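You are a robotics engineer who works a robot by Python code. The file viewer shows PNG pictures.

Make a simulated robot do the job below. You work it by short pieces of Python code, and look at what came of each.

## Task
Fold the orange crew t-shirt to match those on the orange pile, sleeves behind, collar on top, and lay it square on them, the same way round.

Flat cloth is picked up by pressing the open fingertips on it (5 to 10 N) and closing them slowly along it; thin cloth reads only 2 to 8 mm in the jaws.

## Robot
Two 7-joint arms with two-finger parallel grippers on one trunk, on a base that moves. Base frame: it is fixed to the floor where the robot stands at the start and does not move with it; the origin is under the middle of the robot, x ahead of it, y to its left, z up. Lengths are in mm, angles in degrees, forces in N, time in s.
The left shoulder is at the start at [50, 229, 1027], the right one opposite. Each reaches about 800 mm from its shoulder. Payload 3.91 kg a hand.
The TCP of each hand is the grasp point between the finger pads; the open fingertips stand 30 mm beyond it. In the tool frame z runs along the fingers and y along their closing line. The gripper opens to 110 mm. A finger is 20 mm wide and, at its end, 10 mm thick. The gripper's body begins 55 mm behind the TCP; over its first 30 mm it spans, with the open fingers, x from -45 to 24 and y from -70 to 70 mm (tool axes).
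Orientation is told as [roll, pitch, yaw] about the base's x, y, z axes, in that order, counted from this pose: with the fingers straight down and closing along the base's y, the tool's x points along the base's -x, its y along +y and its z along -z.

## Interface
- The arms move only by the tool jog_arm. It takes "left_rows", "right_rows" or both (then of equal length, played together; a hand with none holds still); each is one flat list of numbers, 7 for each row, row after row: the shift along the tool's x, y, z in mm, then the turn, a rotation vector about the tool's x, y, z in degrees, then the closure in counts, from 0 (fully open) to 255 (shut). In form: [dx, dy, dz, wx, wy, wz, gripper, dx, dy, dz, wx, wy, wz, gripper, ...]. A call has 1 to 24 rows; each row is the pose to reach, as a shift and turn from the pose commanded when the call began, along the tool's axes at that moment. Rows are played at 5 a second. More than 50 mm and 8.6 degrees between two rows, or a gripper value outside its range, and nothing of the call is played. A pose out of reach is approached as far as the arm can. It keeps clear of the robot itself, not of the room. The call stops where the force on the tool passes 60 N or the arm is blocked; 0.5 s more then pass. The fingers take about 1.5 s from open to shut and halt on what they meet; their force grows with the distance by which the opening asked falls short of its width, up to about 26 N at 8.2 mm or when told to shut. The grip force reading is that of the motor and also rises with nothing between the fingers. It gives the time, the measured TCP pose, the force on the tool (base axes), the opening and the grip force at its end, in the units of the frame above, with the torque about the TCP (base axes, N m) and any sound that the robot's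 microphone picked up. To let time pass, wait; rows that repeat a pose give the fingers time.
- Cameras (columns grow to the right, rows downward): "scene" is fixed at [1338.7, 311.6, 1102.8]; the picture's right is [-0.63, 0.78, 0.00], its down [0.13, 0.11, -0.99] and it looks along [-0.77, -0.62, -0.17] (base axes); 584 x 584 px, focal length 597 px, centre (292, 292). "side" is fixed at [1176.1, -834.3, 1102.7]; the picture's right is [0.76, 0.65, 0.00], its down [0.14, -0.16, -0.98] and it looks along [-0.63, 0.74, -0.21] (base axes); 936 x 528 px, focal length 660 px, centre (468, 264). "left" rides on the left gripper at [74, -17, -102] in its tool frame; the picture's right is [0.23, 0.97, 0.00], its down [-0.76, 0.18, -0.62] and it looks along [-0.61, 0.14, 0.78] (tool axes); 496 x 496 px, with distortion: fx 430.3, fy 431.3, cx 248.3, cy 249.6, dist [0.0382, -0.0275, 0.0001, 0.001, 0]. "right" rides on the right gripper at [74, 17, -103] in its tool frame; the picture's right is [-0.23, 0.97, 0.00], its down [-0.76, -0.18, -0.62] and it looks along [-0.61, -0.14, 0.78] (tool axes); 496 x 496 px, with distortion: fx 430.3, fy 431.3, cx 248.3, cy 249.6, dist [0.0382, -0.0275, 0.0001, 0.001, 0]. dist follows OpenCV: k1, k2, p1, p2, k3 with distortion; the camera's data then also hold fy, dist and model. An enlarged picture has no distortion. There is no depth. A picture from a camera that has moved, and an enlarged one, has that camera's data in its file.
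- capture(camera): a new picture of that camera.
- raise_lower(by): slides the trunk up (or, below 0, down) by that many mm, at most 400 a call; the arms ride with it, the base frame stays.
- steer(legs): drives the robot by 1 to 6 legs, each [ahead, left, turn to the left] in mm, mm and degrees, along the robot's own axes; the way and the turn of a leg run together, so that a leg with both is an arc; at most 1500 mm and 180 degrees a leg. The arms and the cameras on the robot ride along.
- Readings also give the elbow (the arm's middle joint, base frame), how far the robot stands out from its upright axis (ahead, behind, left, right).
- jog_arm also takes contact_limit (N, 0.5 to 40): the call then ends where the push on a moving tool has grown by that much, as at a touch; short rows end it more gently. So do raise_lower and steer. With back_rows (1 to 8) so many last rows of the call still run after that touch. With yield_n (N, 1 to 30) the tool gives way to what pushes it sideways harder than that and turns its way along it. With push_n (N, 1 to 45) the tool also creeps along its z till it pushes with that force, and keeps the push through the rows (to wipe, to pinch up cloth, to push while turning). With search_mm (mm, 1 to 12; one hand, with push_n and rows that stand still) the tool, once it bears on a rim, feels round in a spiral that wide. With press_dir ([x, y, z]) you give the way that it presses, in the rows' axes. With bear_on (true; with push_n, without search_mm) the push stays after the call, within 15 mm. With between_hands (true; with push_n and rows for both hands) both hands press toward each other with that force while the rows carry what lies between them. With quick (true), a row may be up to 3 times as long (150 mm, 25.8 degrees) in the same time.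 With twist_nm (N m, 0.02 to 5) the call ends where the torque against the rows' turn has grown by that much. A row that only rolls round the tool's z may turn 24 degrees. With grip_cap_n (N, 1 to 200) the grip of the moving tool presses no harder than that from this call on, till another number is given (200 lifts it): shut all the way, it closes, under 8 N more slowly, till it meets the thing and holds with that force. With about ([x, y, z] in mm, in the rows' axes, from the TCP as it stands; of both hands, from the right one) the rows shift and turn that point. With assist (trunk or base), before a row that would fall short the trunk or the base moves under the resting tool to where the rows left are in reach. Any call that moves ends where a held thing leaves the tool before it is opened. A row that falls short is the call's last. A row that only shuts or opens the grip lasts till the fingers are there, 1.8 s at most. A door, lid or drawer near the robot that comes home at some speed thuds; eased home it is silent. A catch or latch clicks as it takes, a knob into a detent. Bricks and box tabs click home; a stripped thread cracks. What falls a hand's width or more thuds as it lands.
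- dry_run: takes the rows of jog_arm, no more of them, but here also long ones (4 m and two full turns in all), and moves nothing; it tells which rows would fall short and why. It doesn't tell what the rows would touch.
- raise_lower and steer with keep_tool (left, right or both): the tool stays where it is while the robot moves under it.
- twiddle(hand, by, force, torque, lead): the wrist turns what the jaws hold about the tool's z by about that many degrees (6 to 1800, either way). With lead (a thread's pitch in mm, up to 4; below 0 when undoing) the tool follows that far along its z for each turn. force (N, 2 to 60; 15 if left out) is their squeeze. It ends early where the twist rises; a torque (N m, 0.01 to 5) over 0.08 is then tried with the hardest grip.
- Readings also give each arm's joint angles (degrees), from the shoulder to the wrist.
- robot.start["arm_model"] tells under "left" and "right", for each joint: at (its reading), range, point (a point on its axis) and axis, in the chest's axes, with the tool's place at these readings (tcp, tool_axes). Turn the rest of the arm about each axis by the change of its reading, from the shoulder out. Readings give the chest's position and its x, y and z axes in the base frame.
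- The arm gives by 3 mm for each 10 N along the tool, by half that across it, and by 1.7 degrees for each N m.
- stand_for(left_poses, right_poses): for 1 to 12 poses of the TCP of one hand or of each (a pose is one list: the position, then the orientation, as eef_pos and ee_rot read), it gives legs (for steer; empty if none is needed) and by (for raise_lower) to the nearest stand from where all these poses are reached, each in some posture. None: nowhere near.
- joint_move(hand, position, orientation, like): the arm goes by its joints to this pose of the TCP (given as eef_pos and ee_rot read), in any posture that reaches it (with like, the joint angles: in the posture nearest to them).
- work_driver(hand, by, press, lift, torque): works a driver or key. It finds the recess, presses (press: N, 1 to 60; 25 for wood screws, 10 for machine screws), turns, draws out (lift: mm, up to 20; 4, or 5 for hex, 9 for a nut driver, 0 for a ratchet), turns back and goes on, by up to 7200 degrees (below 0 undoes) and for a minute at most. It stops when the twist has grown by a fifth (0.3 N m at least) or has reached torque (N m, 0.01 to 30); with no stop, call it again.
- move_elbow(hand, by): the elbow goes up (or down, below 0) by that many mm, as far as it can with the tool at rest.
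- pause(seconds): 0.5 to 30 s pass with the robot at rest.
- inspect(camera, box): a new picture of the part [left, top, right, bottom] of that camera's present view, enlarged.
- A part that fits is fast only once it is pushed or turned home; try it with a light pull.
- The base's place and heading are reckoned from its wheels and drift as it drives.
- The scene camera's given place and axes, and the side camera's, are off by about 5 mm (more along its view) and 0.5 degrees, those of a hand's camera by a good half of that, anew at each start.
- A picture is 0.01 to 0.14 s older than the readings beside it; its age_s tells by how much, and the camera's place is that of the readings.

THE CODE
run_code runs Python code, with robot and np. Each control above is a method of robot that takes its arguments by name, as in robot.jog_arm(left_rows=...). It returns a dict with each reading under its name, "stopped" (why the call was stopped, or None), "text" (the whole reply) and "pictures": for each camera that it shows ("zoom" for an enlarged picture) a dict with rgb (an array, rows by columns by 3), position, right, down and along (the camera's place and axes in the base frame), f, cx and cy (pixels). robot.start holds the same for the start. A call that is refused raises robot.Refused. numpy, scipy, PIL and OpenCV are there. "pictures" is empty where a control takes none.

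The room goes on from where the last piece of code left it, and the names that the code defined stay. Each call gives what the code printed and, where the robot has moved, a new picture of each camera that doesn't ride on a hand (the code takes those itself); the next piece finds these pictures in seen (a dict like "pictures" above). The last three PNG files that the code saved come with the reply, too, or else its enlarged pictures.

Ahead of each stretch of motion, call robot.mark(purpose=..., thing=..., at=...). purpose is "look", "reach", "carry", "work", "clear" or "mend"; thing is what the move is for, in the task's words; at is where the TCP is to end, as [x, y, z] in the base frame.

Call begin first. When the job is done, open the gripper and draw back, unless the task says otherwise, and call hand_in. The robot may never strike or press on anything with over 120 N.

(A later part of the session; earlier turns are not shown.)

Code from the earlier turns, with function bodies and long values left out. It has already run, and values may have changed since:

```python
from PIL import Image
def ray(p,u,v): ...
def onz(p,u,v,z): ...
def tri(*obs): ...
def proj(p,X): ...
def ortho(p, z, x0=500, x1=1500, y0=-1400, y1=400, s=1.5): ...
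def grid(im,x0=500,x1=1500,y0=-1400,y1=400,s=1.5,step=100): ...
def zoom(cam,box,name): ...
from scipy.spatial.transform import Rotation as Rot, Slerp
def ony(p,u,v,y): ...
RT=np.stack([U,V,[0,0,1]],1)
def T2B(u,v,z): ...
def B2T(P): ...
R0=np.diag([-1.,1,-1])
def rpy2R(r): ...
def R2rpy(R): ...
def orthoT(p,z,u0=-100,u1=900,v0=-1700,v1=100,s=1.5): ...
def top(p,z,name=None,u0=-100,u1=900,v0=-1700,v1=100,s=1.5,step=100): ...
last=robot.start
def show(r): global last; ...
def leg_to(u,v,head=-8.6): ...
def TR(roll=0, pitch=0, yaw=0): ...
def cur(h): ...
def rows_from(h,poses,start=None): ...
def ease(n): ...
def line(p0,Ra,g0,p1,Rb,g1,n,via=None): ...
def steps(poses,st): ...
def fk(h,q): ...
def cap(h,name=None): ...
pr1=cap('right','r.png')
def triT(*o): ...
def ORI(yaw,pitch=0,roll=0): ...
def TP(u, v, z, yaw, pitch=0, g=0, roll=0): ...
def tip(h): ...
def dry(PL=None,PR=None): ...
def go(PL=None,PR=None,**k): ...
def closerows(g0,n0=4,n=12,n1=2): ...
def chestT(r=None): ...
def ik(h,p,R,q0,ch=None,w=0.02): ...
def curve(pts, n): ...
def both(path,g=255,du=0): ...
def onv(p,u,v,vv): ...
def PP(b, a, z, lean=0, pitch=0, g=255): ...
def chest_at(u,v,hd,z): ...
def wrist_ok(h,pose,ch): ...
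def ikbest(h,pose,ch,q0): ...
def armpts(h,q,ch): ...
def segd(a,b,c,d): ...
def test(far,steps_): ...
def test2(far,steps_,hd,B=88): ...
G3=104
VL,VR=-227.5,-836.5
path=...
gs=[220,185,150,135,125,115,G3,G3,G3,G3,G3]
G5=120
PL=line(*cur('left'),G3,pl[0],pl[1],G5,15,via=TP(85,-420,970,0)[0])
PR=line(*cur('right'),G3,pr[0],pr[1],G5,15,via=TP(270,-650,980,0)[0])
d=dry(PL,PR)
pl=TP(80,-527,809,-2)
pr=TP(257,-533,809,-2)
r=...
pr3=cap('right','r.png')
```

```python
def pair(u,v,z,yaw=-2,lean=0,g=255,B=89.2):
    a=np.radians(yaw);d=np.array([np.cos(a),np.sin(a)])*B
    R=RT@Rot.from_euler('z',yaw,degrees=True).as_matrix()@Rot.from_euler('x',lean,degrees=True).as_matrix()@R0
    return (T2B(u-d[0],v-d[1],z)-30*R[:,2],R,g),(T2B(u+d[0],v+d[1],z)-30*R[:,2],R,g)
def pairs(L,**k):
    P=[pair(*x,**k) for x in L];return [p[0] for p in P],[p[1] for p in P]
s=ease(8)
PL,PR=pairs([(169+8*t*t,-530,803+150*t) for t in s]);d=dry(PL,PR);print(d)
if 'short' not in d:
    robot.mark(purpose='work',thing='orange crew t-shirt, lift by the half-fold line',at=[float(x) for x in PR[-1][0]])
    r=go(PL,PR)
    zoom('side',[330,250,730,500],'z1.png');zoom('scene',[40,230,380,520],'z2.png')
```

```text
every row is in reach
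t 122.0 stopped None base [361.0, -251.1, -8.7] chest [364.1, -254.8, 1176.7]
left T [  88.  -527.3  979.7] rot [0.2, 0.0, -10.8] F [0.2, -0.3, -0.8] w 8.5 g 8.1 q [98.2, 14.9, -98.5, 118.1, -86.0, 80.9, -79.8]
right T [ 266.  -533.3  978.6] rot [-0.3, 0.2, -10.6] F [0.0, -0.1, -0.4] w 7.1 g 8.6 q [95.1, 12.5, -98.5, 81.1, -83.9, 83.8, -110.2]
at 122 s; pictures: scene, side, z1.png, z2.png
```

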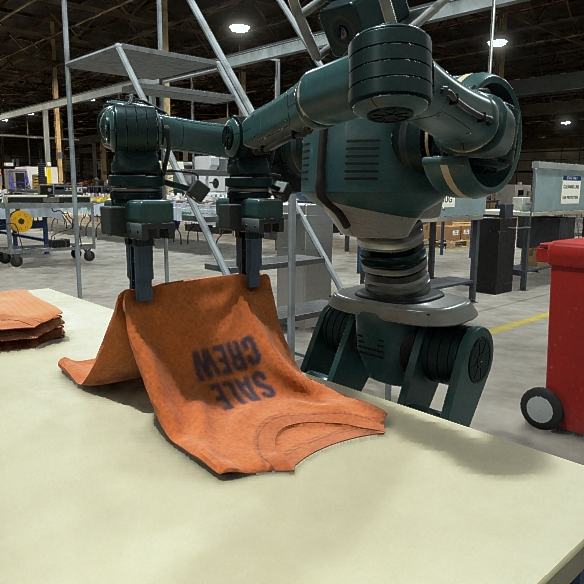

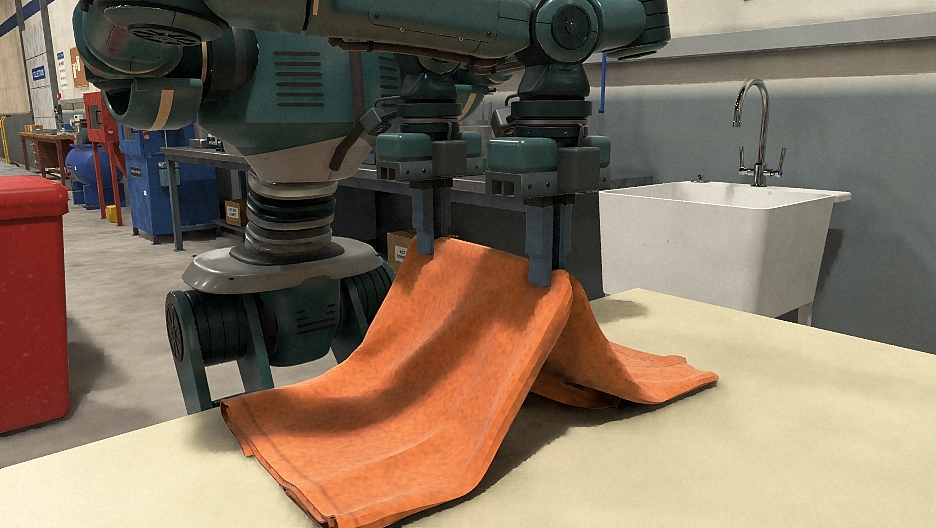

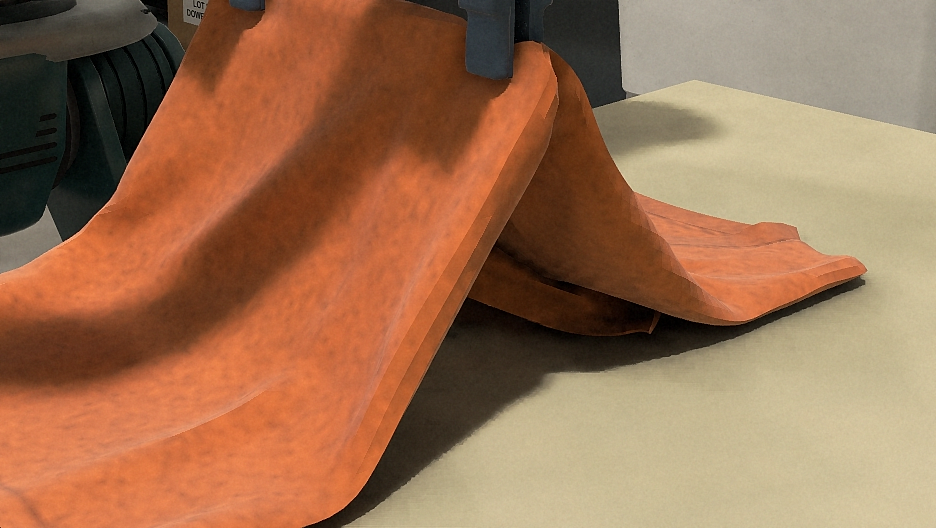

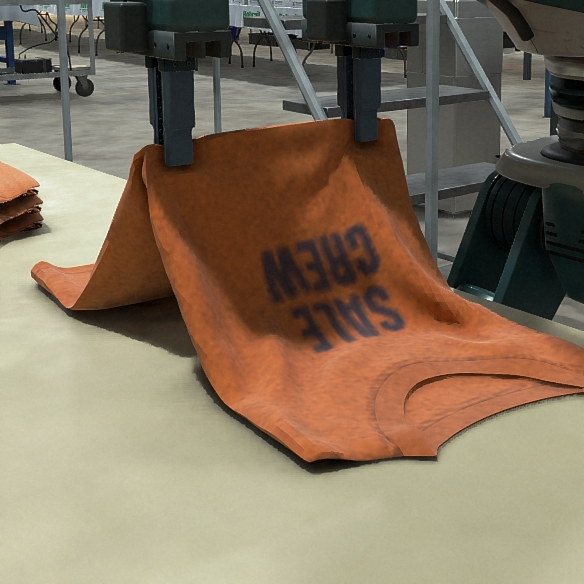

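```python
robot.mark(purpose='carry',thing='orange crew t-shirt, lift until both halves hang',at=[float(x) for x in pair(262,-385,1215,-6.6,20)[1][0]])
r=robot.raise_lower(by=90);show(r)
z0=tip('left')[2]
K=np.array([(177,-530,z0,-2,0),(181,-528,1100,-2,0),(195,-510,1165,-3,4),(228,-455,1205,-5,12),(262,-385,1215,-6.6,20)])
from scipy.interpolate import PchipInterpolator
dd=np.r_[0,np.cumsum(np.linalg.norm(np.diff(K[:,:3],axis=0),axis=1))]
PL,PR=pairs(PchipInterpolator(dd/dd[-1],K)(ease(18)));d=dry(PL,PR);print(d,steps(PL,cur('left')))
if 'short' not in d:
    r=go(PL,PR)
```

```text
t 124.0 stopped None base [361.0, -251.1, -8.7] chest [364.2, -254.8, 1267.1]
left T [  88.9 -527.3 1068.4] rot [0.3, 0.0, -10.8] F [-0.1, -0.3, -0.7] w 8.5 g 7.7 q [98.5, 14.8, -99.2, 118.0, -85.9, 80.3, -79.9]
right T [ 266.1 -532.7 1068. ] rot [-0.4, 0.2, -10.7] F [-0.1, 0.0, -0.5] w 7.1 g 7.8 q [95.2, 12.4, -98.9, 81.1, -83.7, 83.5, -110.1]
every row is in reach (np.float64(20.82671396389457), np.float64(2.298967158359595))
t 128.7 stopped None base [361.0, -251.1, -8.7] chest [364.1, -254.9, 1266.7]
left T [ 171.6 -384.6 1243.7] rot [20.0, 0.2, -14.9] F [0.6, -0.2, -1.1] w 8.2 g 7.1 q [129.6, 27.1, -107.3, 105.7, -64.1, 102.0, -115.4]
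right T [ 348.8 -405.9 1243. ] rot [19.8, 0.0, -14.8] F [0.0, 0.0, -0.9] w 6.8 g 7.2 q [105.4, -16.2, -83.5, 23.9, -72.6, 89.4, -130.7]
at 129 s; pictures: scene, side
```

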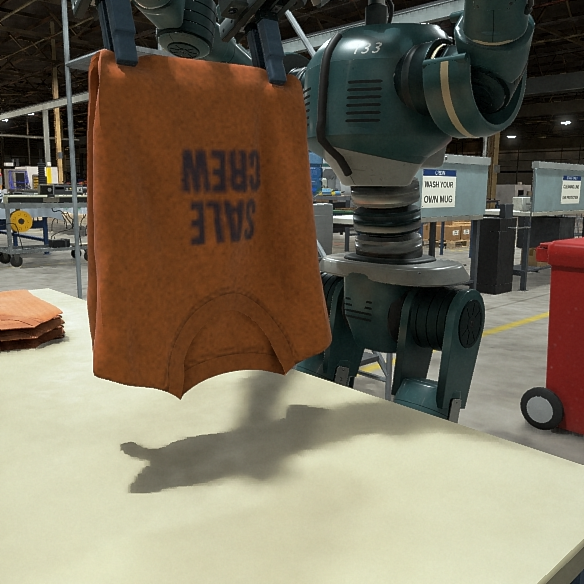

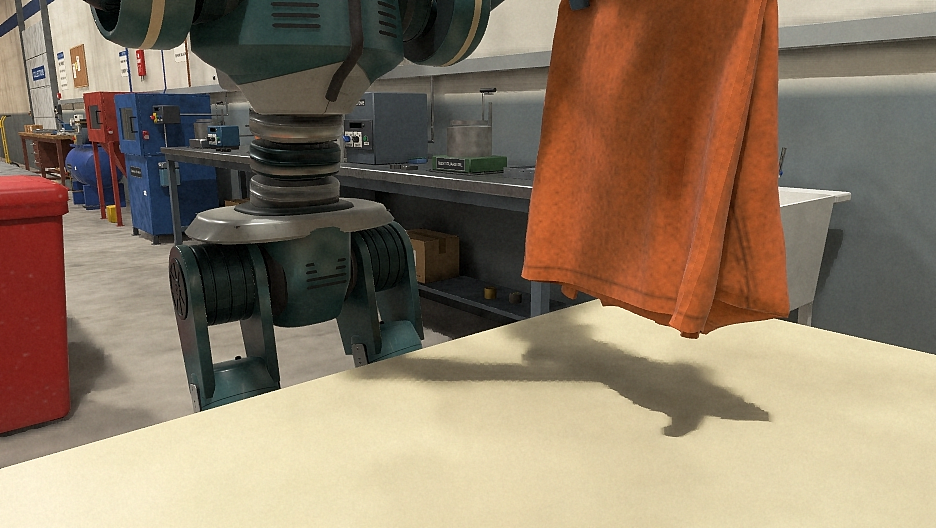

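```python
sc7,sd7=[robot.capture(camera=c)['pictures'][c] for c in ('scene','side')]
za=zoom('side',[510,190,810,360],'z1.png');zb=zoom('scene',[60,220,360,420],'z2.png')
print('far shoulder corner',triT((sd7,788,318),(sc7,94,375)))
print('knee L front',triT((sd7,421,340),(sc7,400,400)),'knee bolt',triT((sd7,360,354),(sc7,455,410)))
pl7=cap('left');pr7=cap('right')
Image.fromarray(np.hstack([pl7['rgb'],pr7['rgb']])).resize((1488,744)).save('b.png')
print(tip('left'),tip('right'))
```

```text
far shoulder corner (array([ 422.6, -367.4,  923.6]), [0.6, 0.6])
knee L front (array([-106.7, -393. ,  766.6]), [3.8, 3.8]) knee bolt (array([-280.4, -397.7,  700.2]), [0.6, 0.6])
[ 172.7 -374.3 1215.5] [ 349.9 -395.8 1214.8]
at 131 s; pictures: z1.png, z2.png, b.png
```

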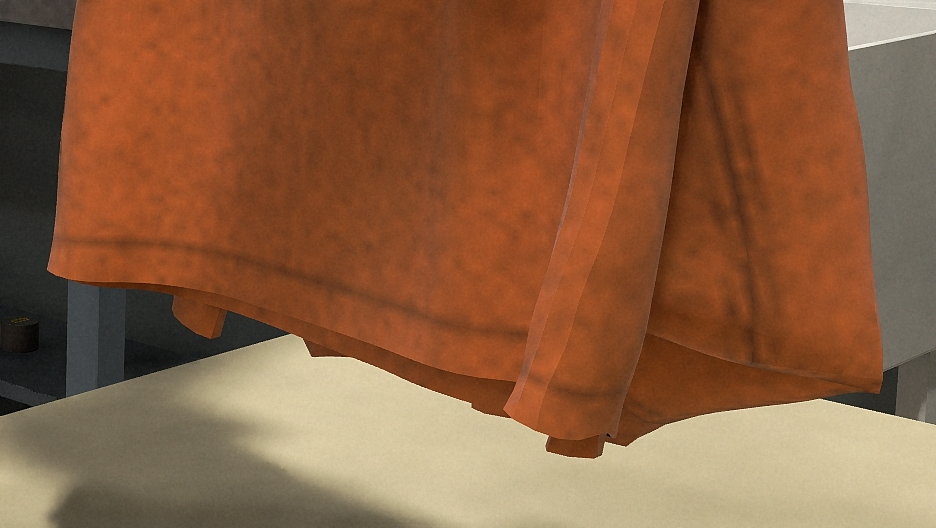

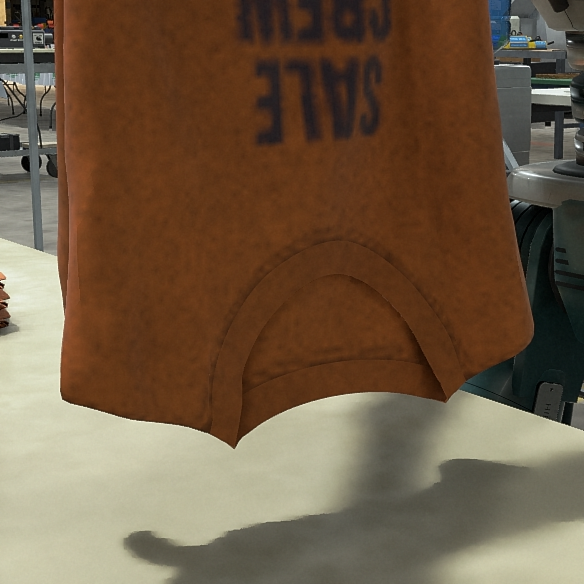

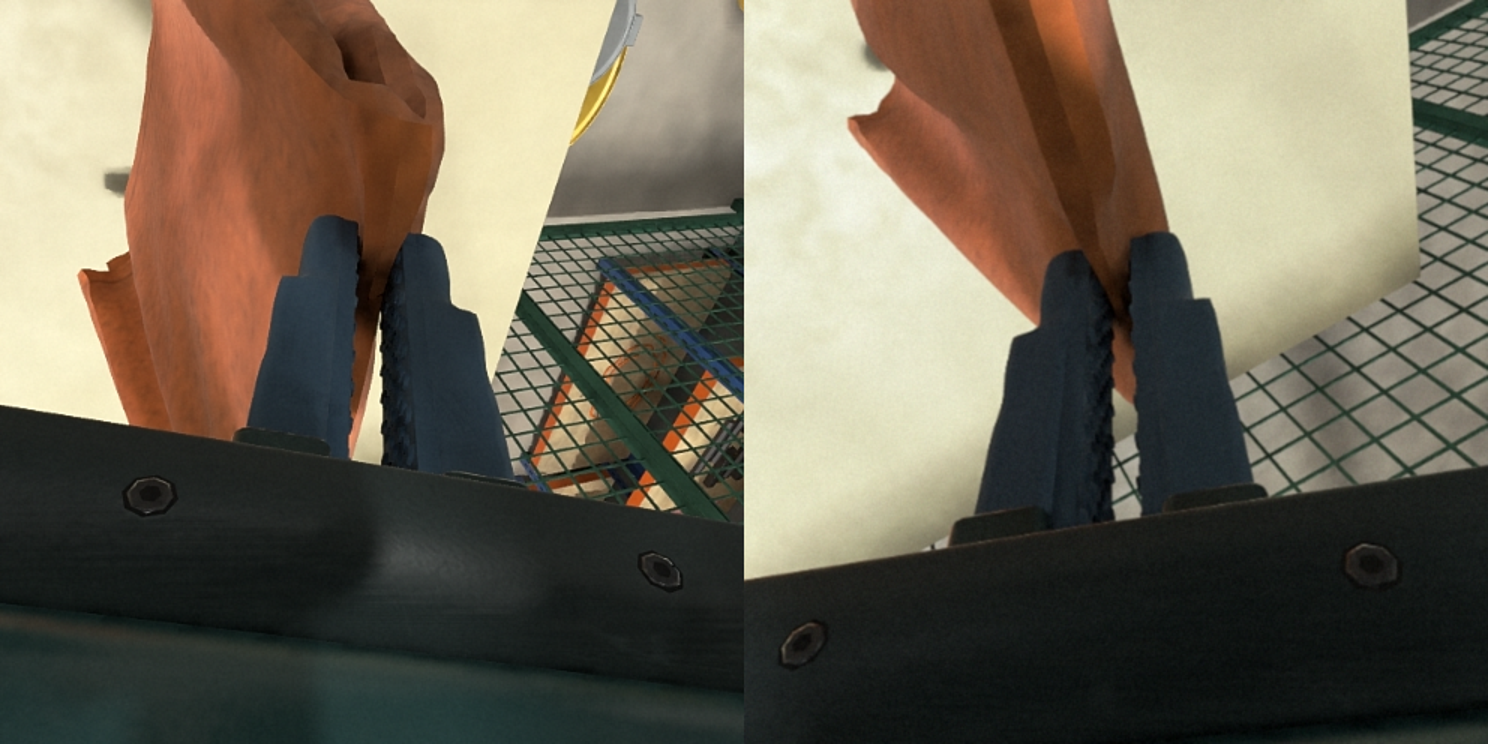

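```python
off=np.array([10,0,9.])
def f(*o):
    X,e=triT(*o);return X,e
print('hem far corner',f((za,503,410),(pr7,69.5,80)),f((pl7,53,181),(za,503,410)),f((pl7,53,181),(pr7,69.5,80)))
print('collar far tip',f((za,627,445),(zb,235,448))[0]-off,f((za,627,445),(zb,235,448))[1],'near tip',f((za,312,357),(zb,447,402))[0]-off,f((za,312,357),(zb,447,402))[1])
for vv in (-400,-420,-440): print('hem near corner if v',vv,onv(za,47,268,vv)-off)
for vv in (-350,-370): print('near shoulder',onv(zb,533,343,vv)-off)
top(sd7,808,'a.png',u0=0,u1=500,v0=-650,v1=-150,s=.6,step=50);top(sc7,806,'b.png',u0=0,u1=500,v0=-650,v1=-150,s=.6,step=50)
print([onv(sd7,421,340,y) for y in (-330,-360,-400)],[onv(sc7,400,400,y) for y in (-330,-360,-400)])
zk=zoom('side',[150,230,450,420],'z1.png')
```

```text
hem far corner (array([ 354.4, -460.4,  922.2]), [4.2, 4.2]) (array([ 353.1, -456.2,  919.8]), [3.5, 3.5]) (array([ 351.5, -460.7,  917.3]), [2.4, 2.4])
collar far tip [ 328.1 -346.5  873.8] [0.4, 0.4] near tip [ 185.7 -331.6  872.2] [1.2, 1.2]
hem near corner if v -400 [ 106.4 -400.   903.6]
hem near corner if v -420 [ 125.6 -420.   910.2]
hem near corner if v -440 [ 144.9 -440.   916.9]
near shoulder [  89.3 -350.   890.2]
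near shoulder [  68.3 -370.   882.5]
[array([-192.4, -330. ,  734. ]), array([-152.3, -360. ,  751.2]), array([ -98.9, -400. ,  774. ])] [array([ -21.6, -330. ,  800.2]), array([ -61.5, -360. ,  782.5]), array([-114.6, -400. ,  758.9])]
at 131 s; pictures: a.png, b.png, z1.png
```

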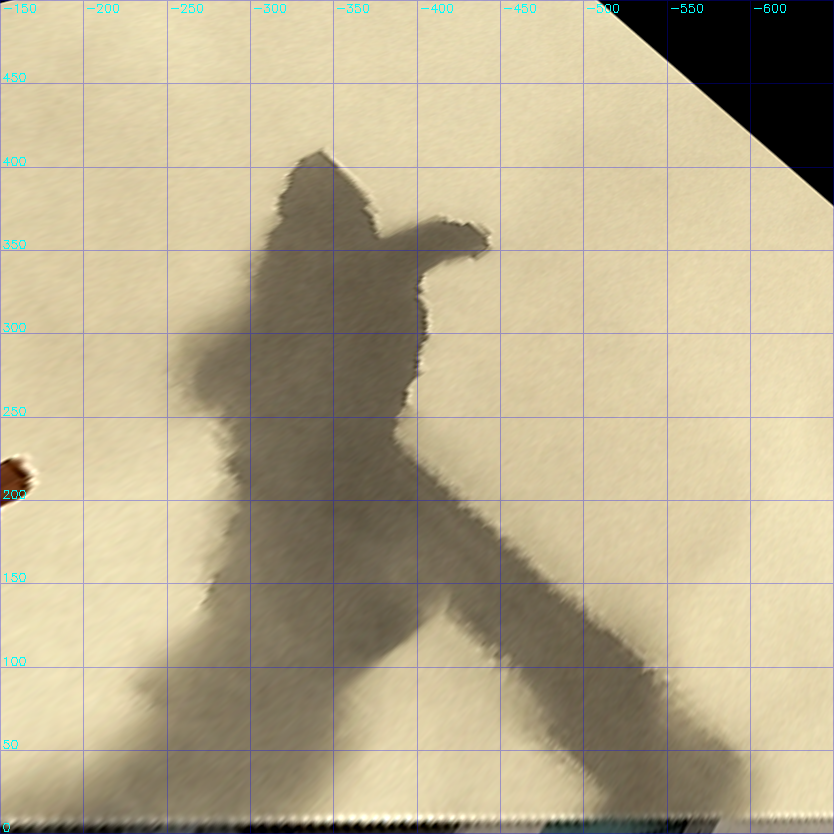

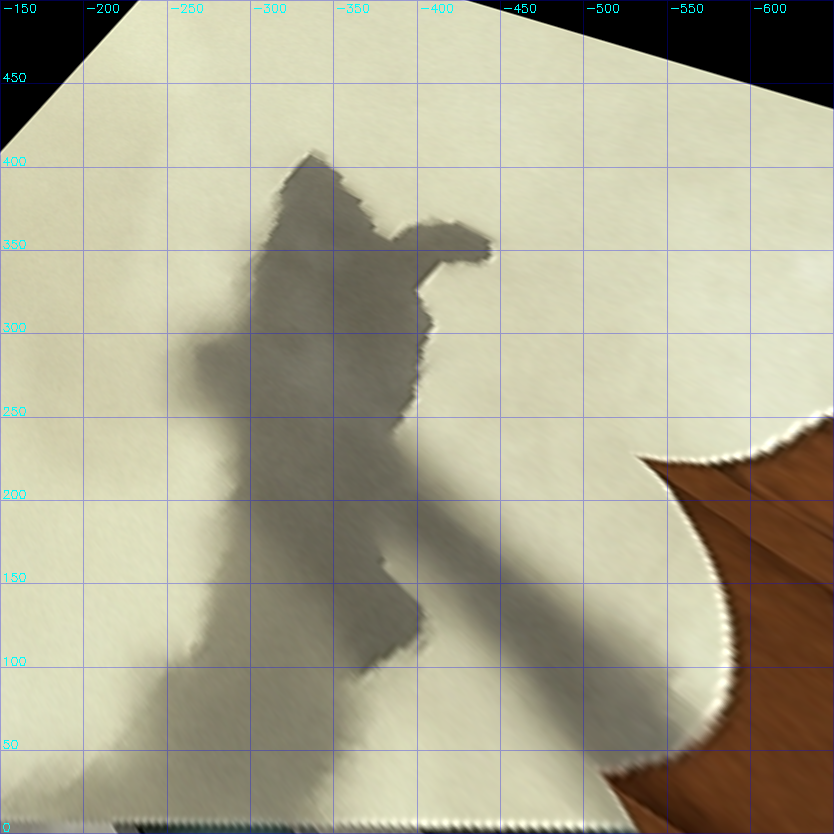

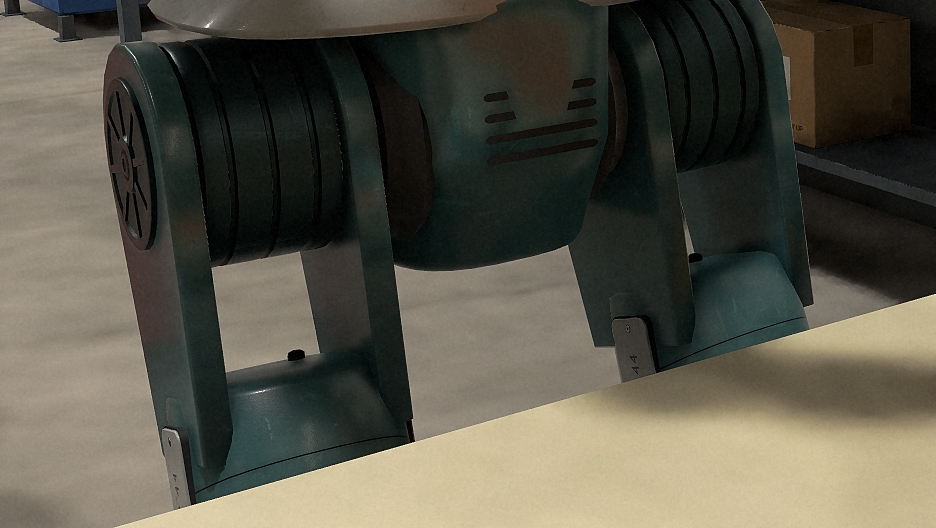

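```python
L=leg_to(-146,-1012);L[2]=0.0;print(L)
robot.mark(purpose='carry',thing='orange crew t-shirt, to the orange pile',at=[float(x) for x in PP(89,420,1215,20)[0]])
r=robot.steer(legs=[L]);show(r);print(B2T([*r['robot x, y, heading'][:2],0]),tip('left'),tip('right'))
import time;time.sleep(1.5)
pl8=cap('left');pr8=cap('right')
Image.fromarray(np.hstack([pl8['rgb'],pr8['rgb']])).resize((1488,744)).save('b.png')
Image.fromarray(np.hstack([top(p,852,None,u0=100,u1=560,v0=-1150,v1=-750,s=.6,step=20) for p in (pl8,pr8)])).save('a.png')
zoom('scene',[0,200,180,380],'z1.png');
```

```text
[78.55458621180823, -491.4618823800921, 0.0]
t 138.9 stopped stopped in leg 1: the robot was blocked (the scanner: something stands in the base's way); the commanded pose is now the measured one base [369.1, -596.0, -8.9] chest [369.5, -599.1, 1266.9]
left T [ 228.8 -725.  1244. ] rot [20.0, 0.1, -15.0] F [0.4, 0.0, -1.0] w 8.2 g 6.8 q [129.5, 27.1, -107.3, 105.7, -64.2, 102.0, -115.4]
right T [ 405.6 -746.1 1243.6] rot [19.8, -0.1, -15.0] F [-0.1, 0.1, -0.8] w 6.8 g 7.1 q [105.5, -16.4, -83.6, 23.6, -72.6, 89.4, -130.8]
[-164.1 -860.2    0. ] [ 229.9 -714.8 1215.8] [ 406.8 -736.  1215.4]
at 139 s; pictures: scene, side, b.png, a.png, z1.png
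```

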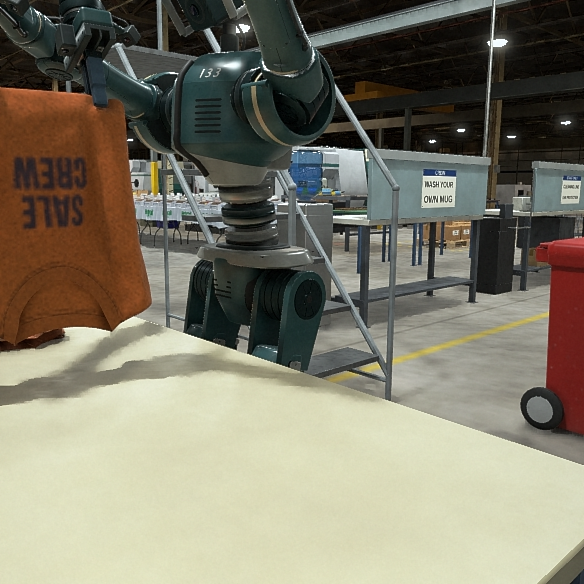

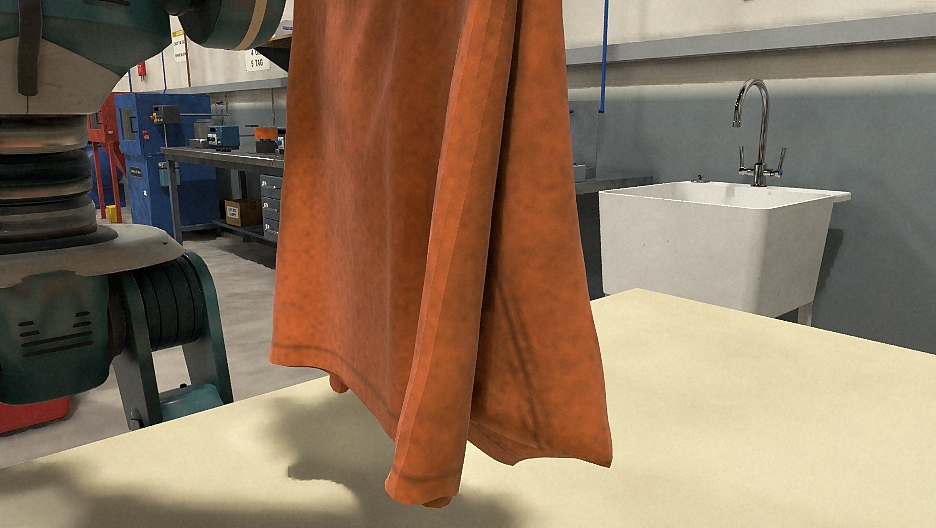

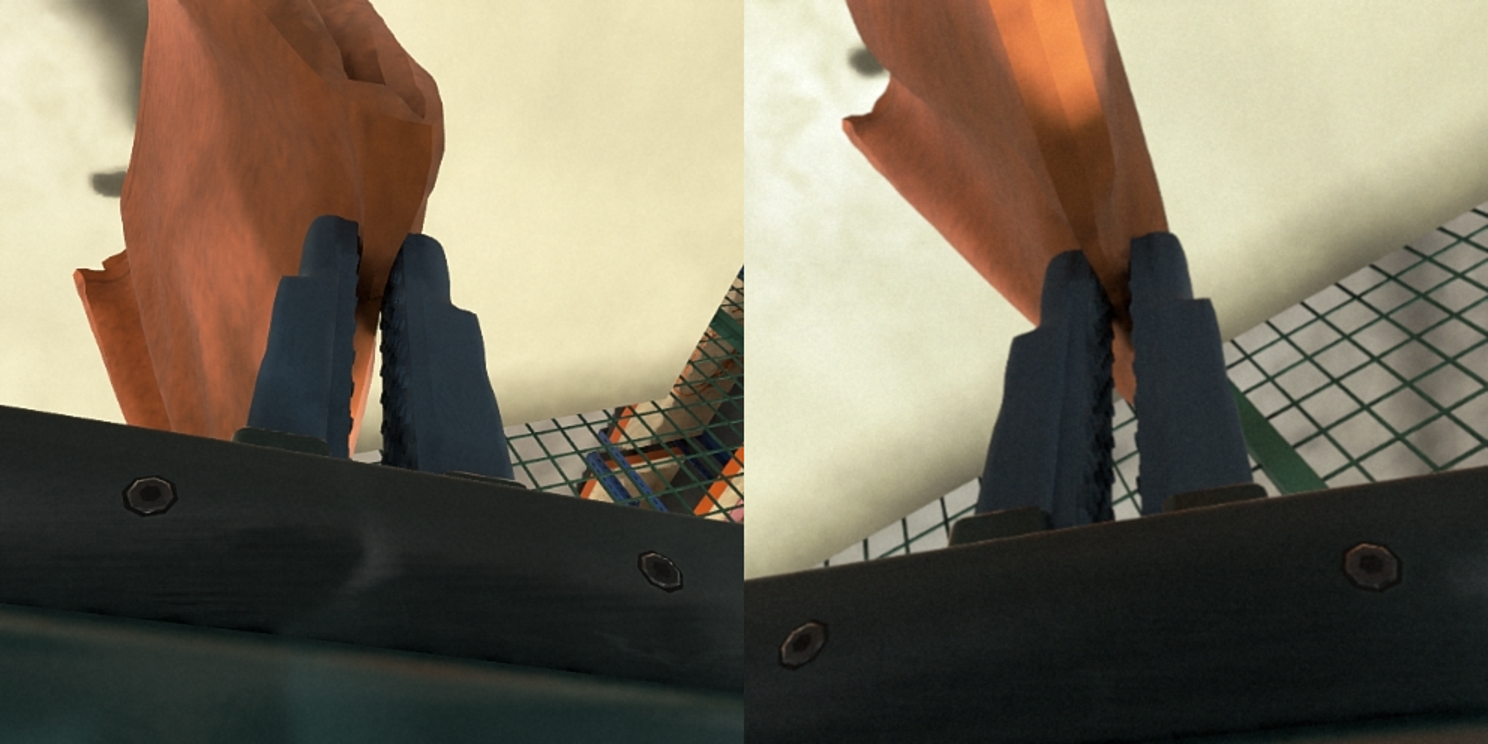

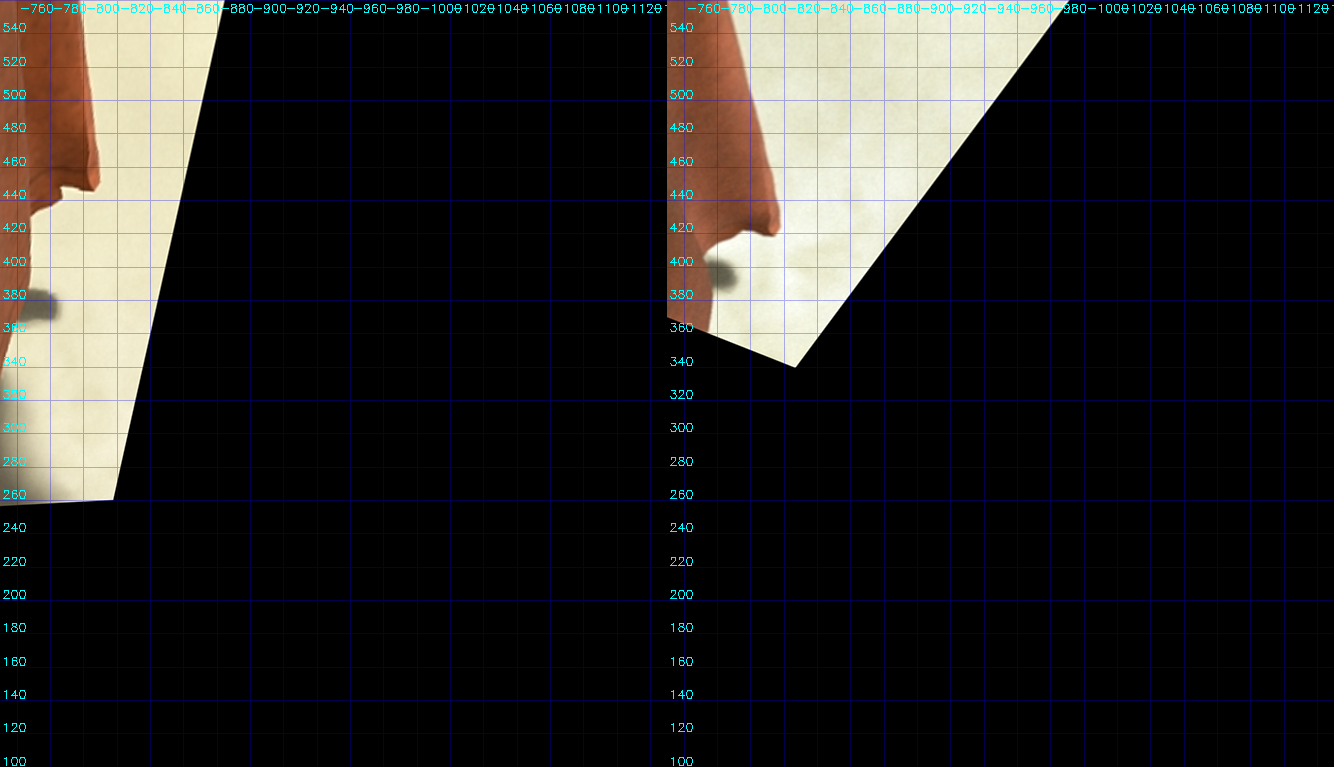

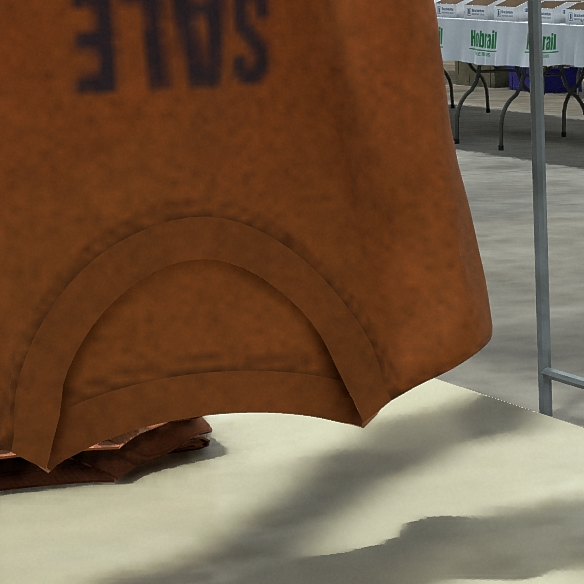

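```python
print(r['text'])
Image.fromarray(np.hstack([pr['rgb'] if isinstance(pr,dict) else pr3['rgb'],pr1['rgb']])).resize((1488,744)).save('b.png')
zoom('side',[0,230,300,480],'z1.png');zoom('scene',[150,230,400,420],'z2.png');
```

```text
time_s: 138.9
left_eef_pos: [777.8, -521.1, 1244.0]
left_ee_rot: [20.0, 0.1, -15.0]
left_force: [0.4, 0.0, -1.0]
left_ft_torque: [-0.02, 0.04, 0.0]
left_gripper_width: 8.2
left_grasp_force: 6.8
left_joint angles: [129.5, 27.1, -107.3, 105.7, -64.2, 102.0, -115.4]
left_elbow: [692.8, -291.9, 1444.1]
right_eef_pos: [949.5, -568.4, 1243.6]
right_ee_rot: [19.8, -0.1, -15.0]
right_force: [-0.1, 0.1, -0.8]
right_ft_torque: [-0.01, 0.02, 0.01]
right_gripper_width: 6.8
right_grasp_force: 7.1
right_joint angles: [105.5, -16.4, -83.6, 23.6, -72.6, 89.4, -130.8]
right_elbow: [677.0, -770.1, 1346.9]
trunk travel left (down, up): [-487.0, 16.0]
robot x, y, heading: [369.1, -596.0, -8.9]
stands out: [610.0, 300.0, 420.0, 300.0]
chest position: [369.5, -599.1, 1266.9]
chest axes: [[0.9882, -0.1531, -0.0001], [0.1531, 0.9882, 0.0], [0.0001, 0.0, 1.0]]
stops so far: 1
stopped in leg 1: the robot was blocked (the scanner: something stands in the base's way); the commanded pose is now the measured one
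at 139 s; pictures: b.png, z1.png, z2.png
```

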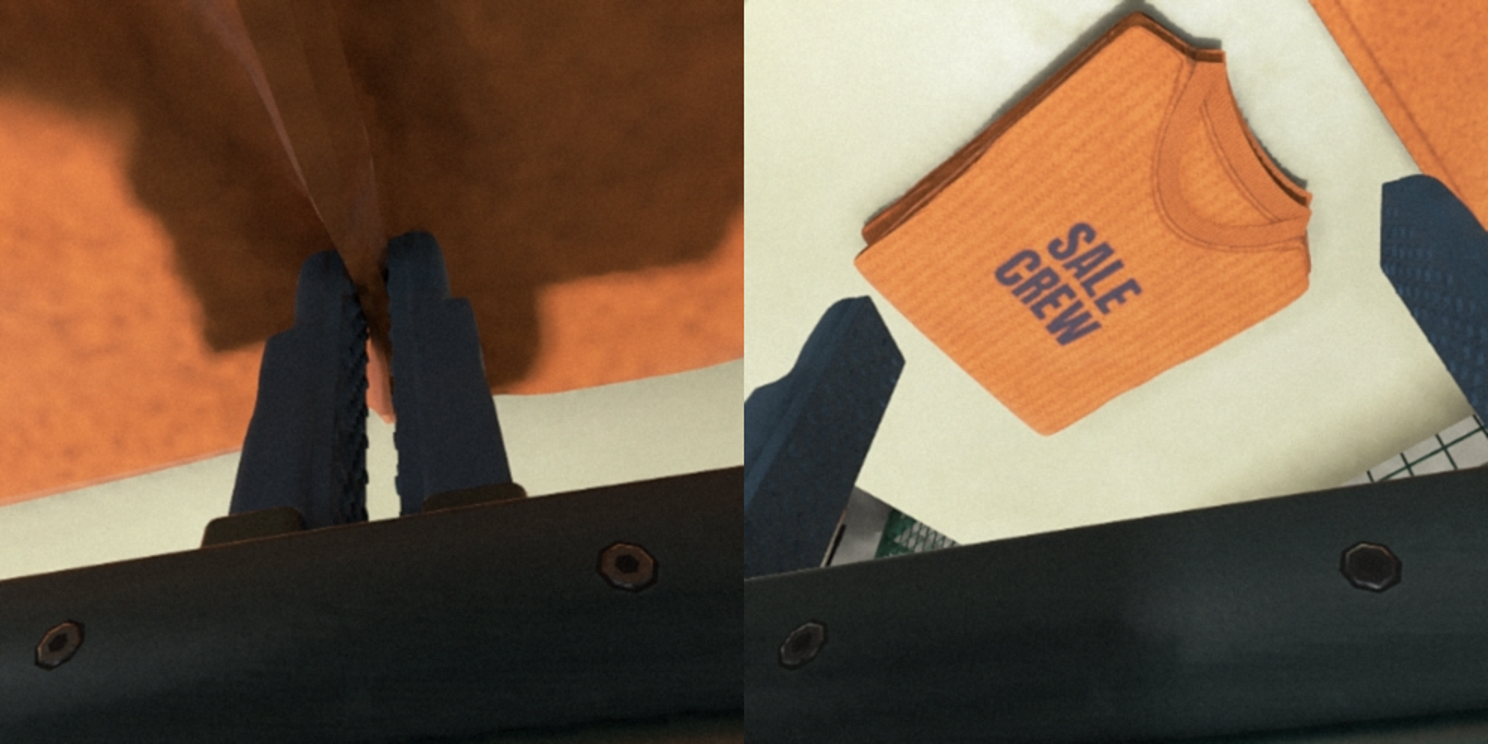

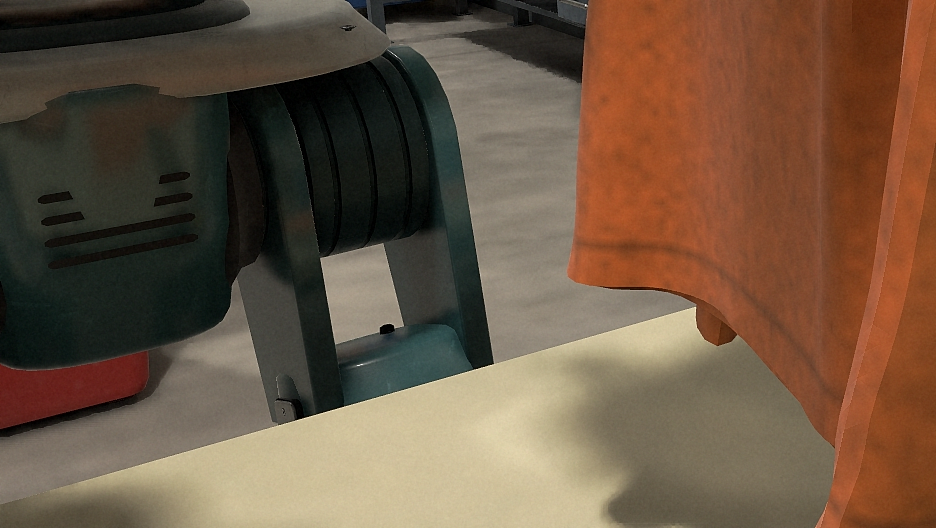

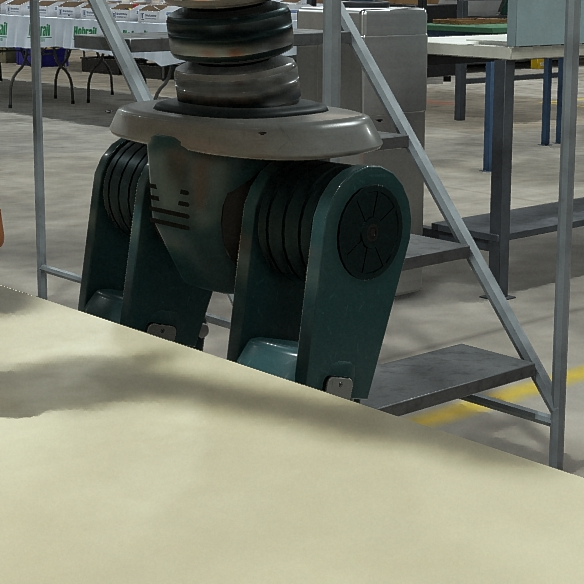

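```python
sc8,sd8=[robot.capture(camera=c)['pictures'][c] for c in ('scene','side')]
za=zoom('side',[380,380,644,528],'z1.png');zb=zoom('scene',[0,250,160,410],'z2.png')
c0=(tip('left')+tip('right'))/2;print('tips centre',c0)
print('collar far tip',triT((sd8,513,465),(sc8,15,345)),'expected',c0+np.array([76.8,38.5,-332.5]))
s1=(-176,-1060,1267);s2=(-176,-1225,1200)
test2('right',[(s1,330,1132,20),(s1,185,1010,25),(s2,185,1010,25),(s2,25,875,30)],0,89)
s2=(-176,-1225,1267);test2('right',[(s2,185,1010,25),(s2,25,875,30),(s2,25,875,38)],0,89)
```

```text
tips centre [ 318.4 -725.4 1215.6]
collar far tip (array([ 394.6, -697.3,  884.7]), [0.9, 0.9]) expected [ 395.2 -686.9  883.1]
330  right [  97   -7  -90   33  -72   81 -133] e0 left [ 111   20 -102  100  -78  101 -110] e0 gap 122
185  right [  85   24  -92   66  -75   66 -136] e0 left [  97  -11 -109   76  -83   97 -102] e0 gap 127
185  right [  91   -2  -91   46  -74   70 -128] e0 left [ 108   20 -108  106  -83   98 -105] e0 gap 138
25  right [  76   27  -92   69  -76   56 -139] e0 left [  89  -15 -115   73  -88   96  -98] e0 gap 132
185  right [  85   -3  -92   45  -76   65 -130] e0 left [ 100   19 -112  105  -91   94 -102] e0 gap 137
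25  right [  69   23  -92   61  -76   52 -146] e0 left [  79  -17 -118   65  -96   93 -100] e0 gap 128
25  right [  65   25  -87   60  -71   50 -155] e0 left [  71  -21 -114   56 -105  104 -104] e0 gap 122
at 139 s; pictures: z1.png, z2.png
```

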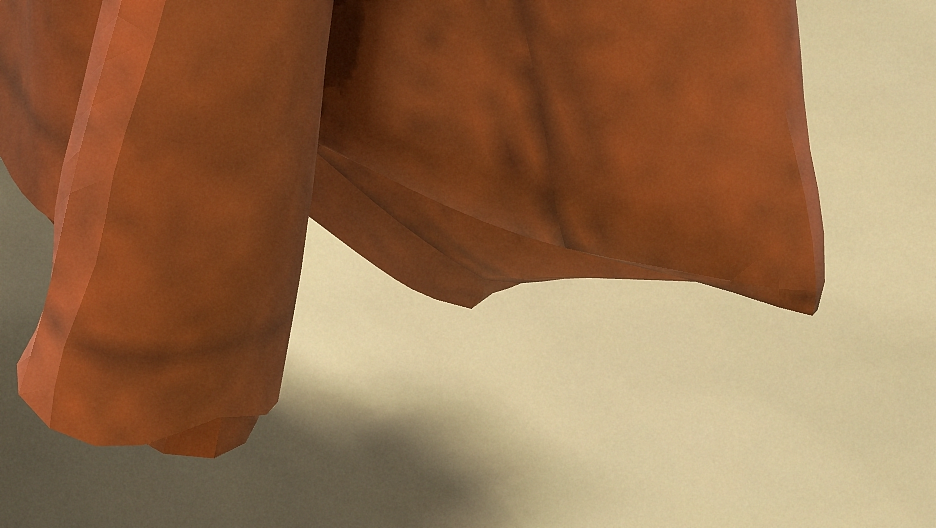

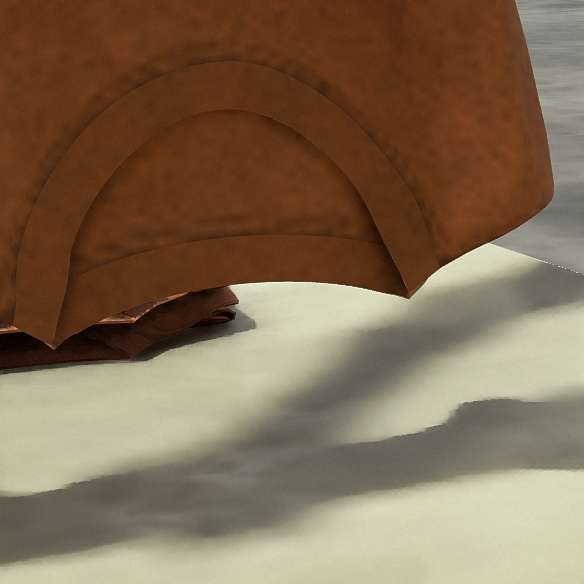

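```python
L=leg_to(-177,-965,-8.6);print(L)
robot.mark(purpose='carry',thing='orange crew t-shirt, to the orange pile',at=[float(x) for x in T2B(394,-851,1243)])
r=robot.steer(legs=[L]);show(r);print(B2T([*r['robot x, y, heading'][:2],0]),tip('left'),tip('right'))
time.sleep(1.0)
pl8=cap('left');pr8=cap('right')
Image.fromarray(np.hstack([pl8['rgb'],pr8['rgb']])).resize((1488,744)).save('b.png')
Image.fromarray(np.hstack([top(p,852,None,u0=100,u1=560,v0=-1150,v1=-750,s=.6,step=50) for p in (pl8,pr8)])).save('a.png')
```

```text
[-12.338122761520038, -104.85343711689741, 0.3000000000000007]
t 140.8 stopped None base [343.1, -700.7, -8.4] chest [341.2, -699.4, 1266.8]
left T [ 215.6 -827.9 1244. ] rot [20.0, 0.1, -14.9] F [0.2, -0.1, -0.8] w 8.2 g 8.0 q [129.6, 27.1, -107.3, 105.7, -64.2, 102.0, -115.4]
right T [ 392.4 -848.6 1243.7] rot [19.8, -0.1, -14.9] F [-0.2, 0.1, -0.7] w 6.8 g 7.4 q [105.5, -16.4, -83.6, 23.6, -72.6, 89.4, -130.8]
[-174.2 -967.6    0. ] [ 216.7 -817.7 1215.8] [ 393.6 -838.5 1215.5]
at 143 s; pictures: scene, side, b.png, a.png
```

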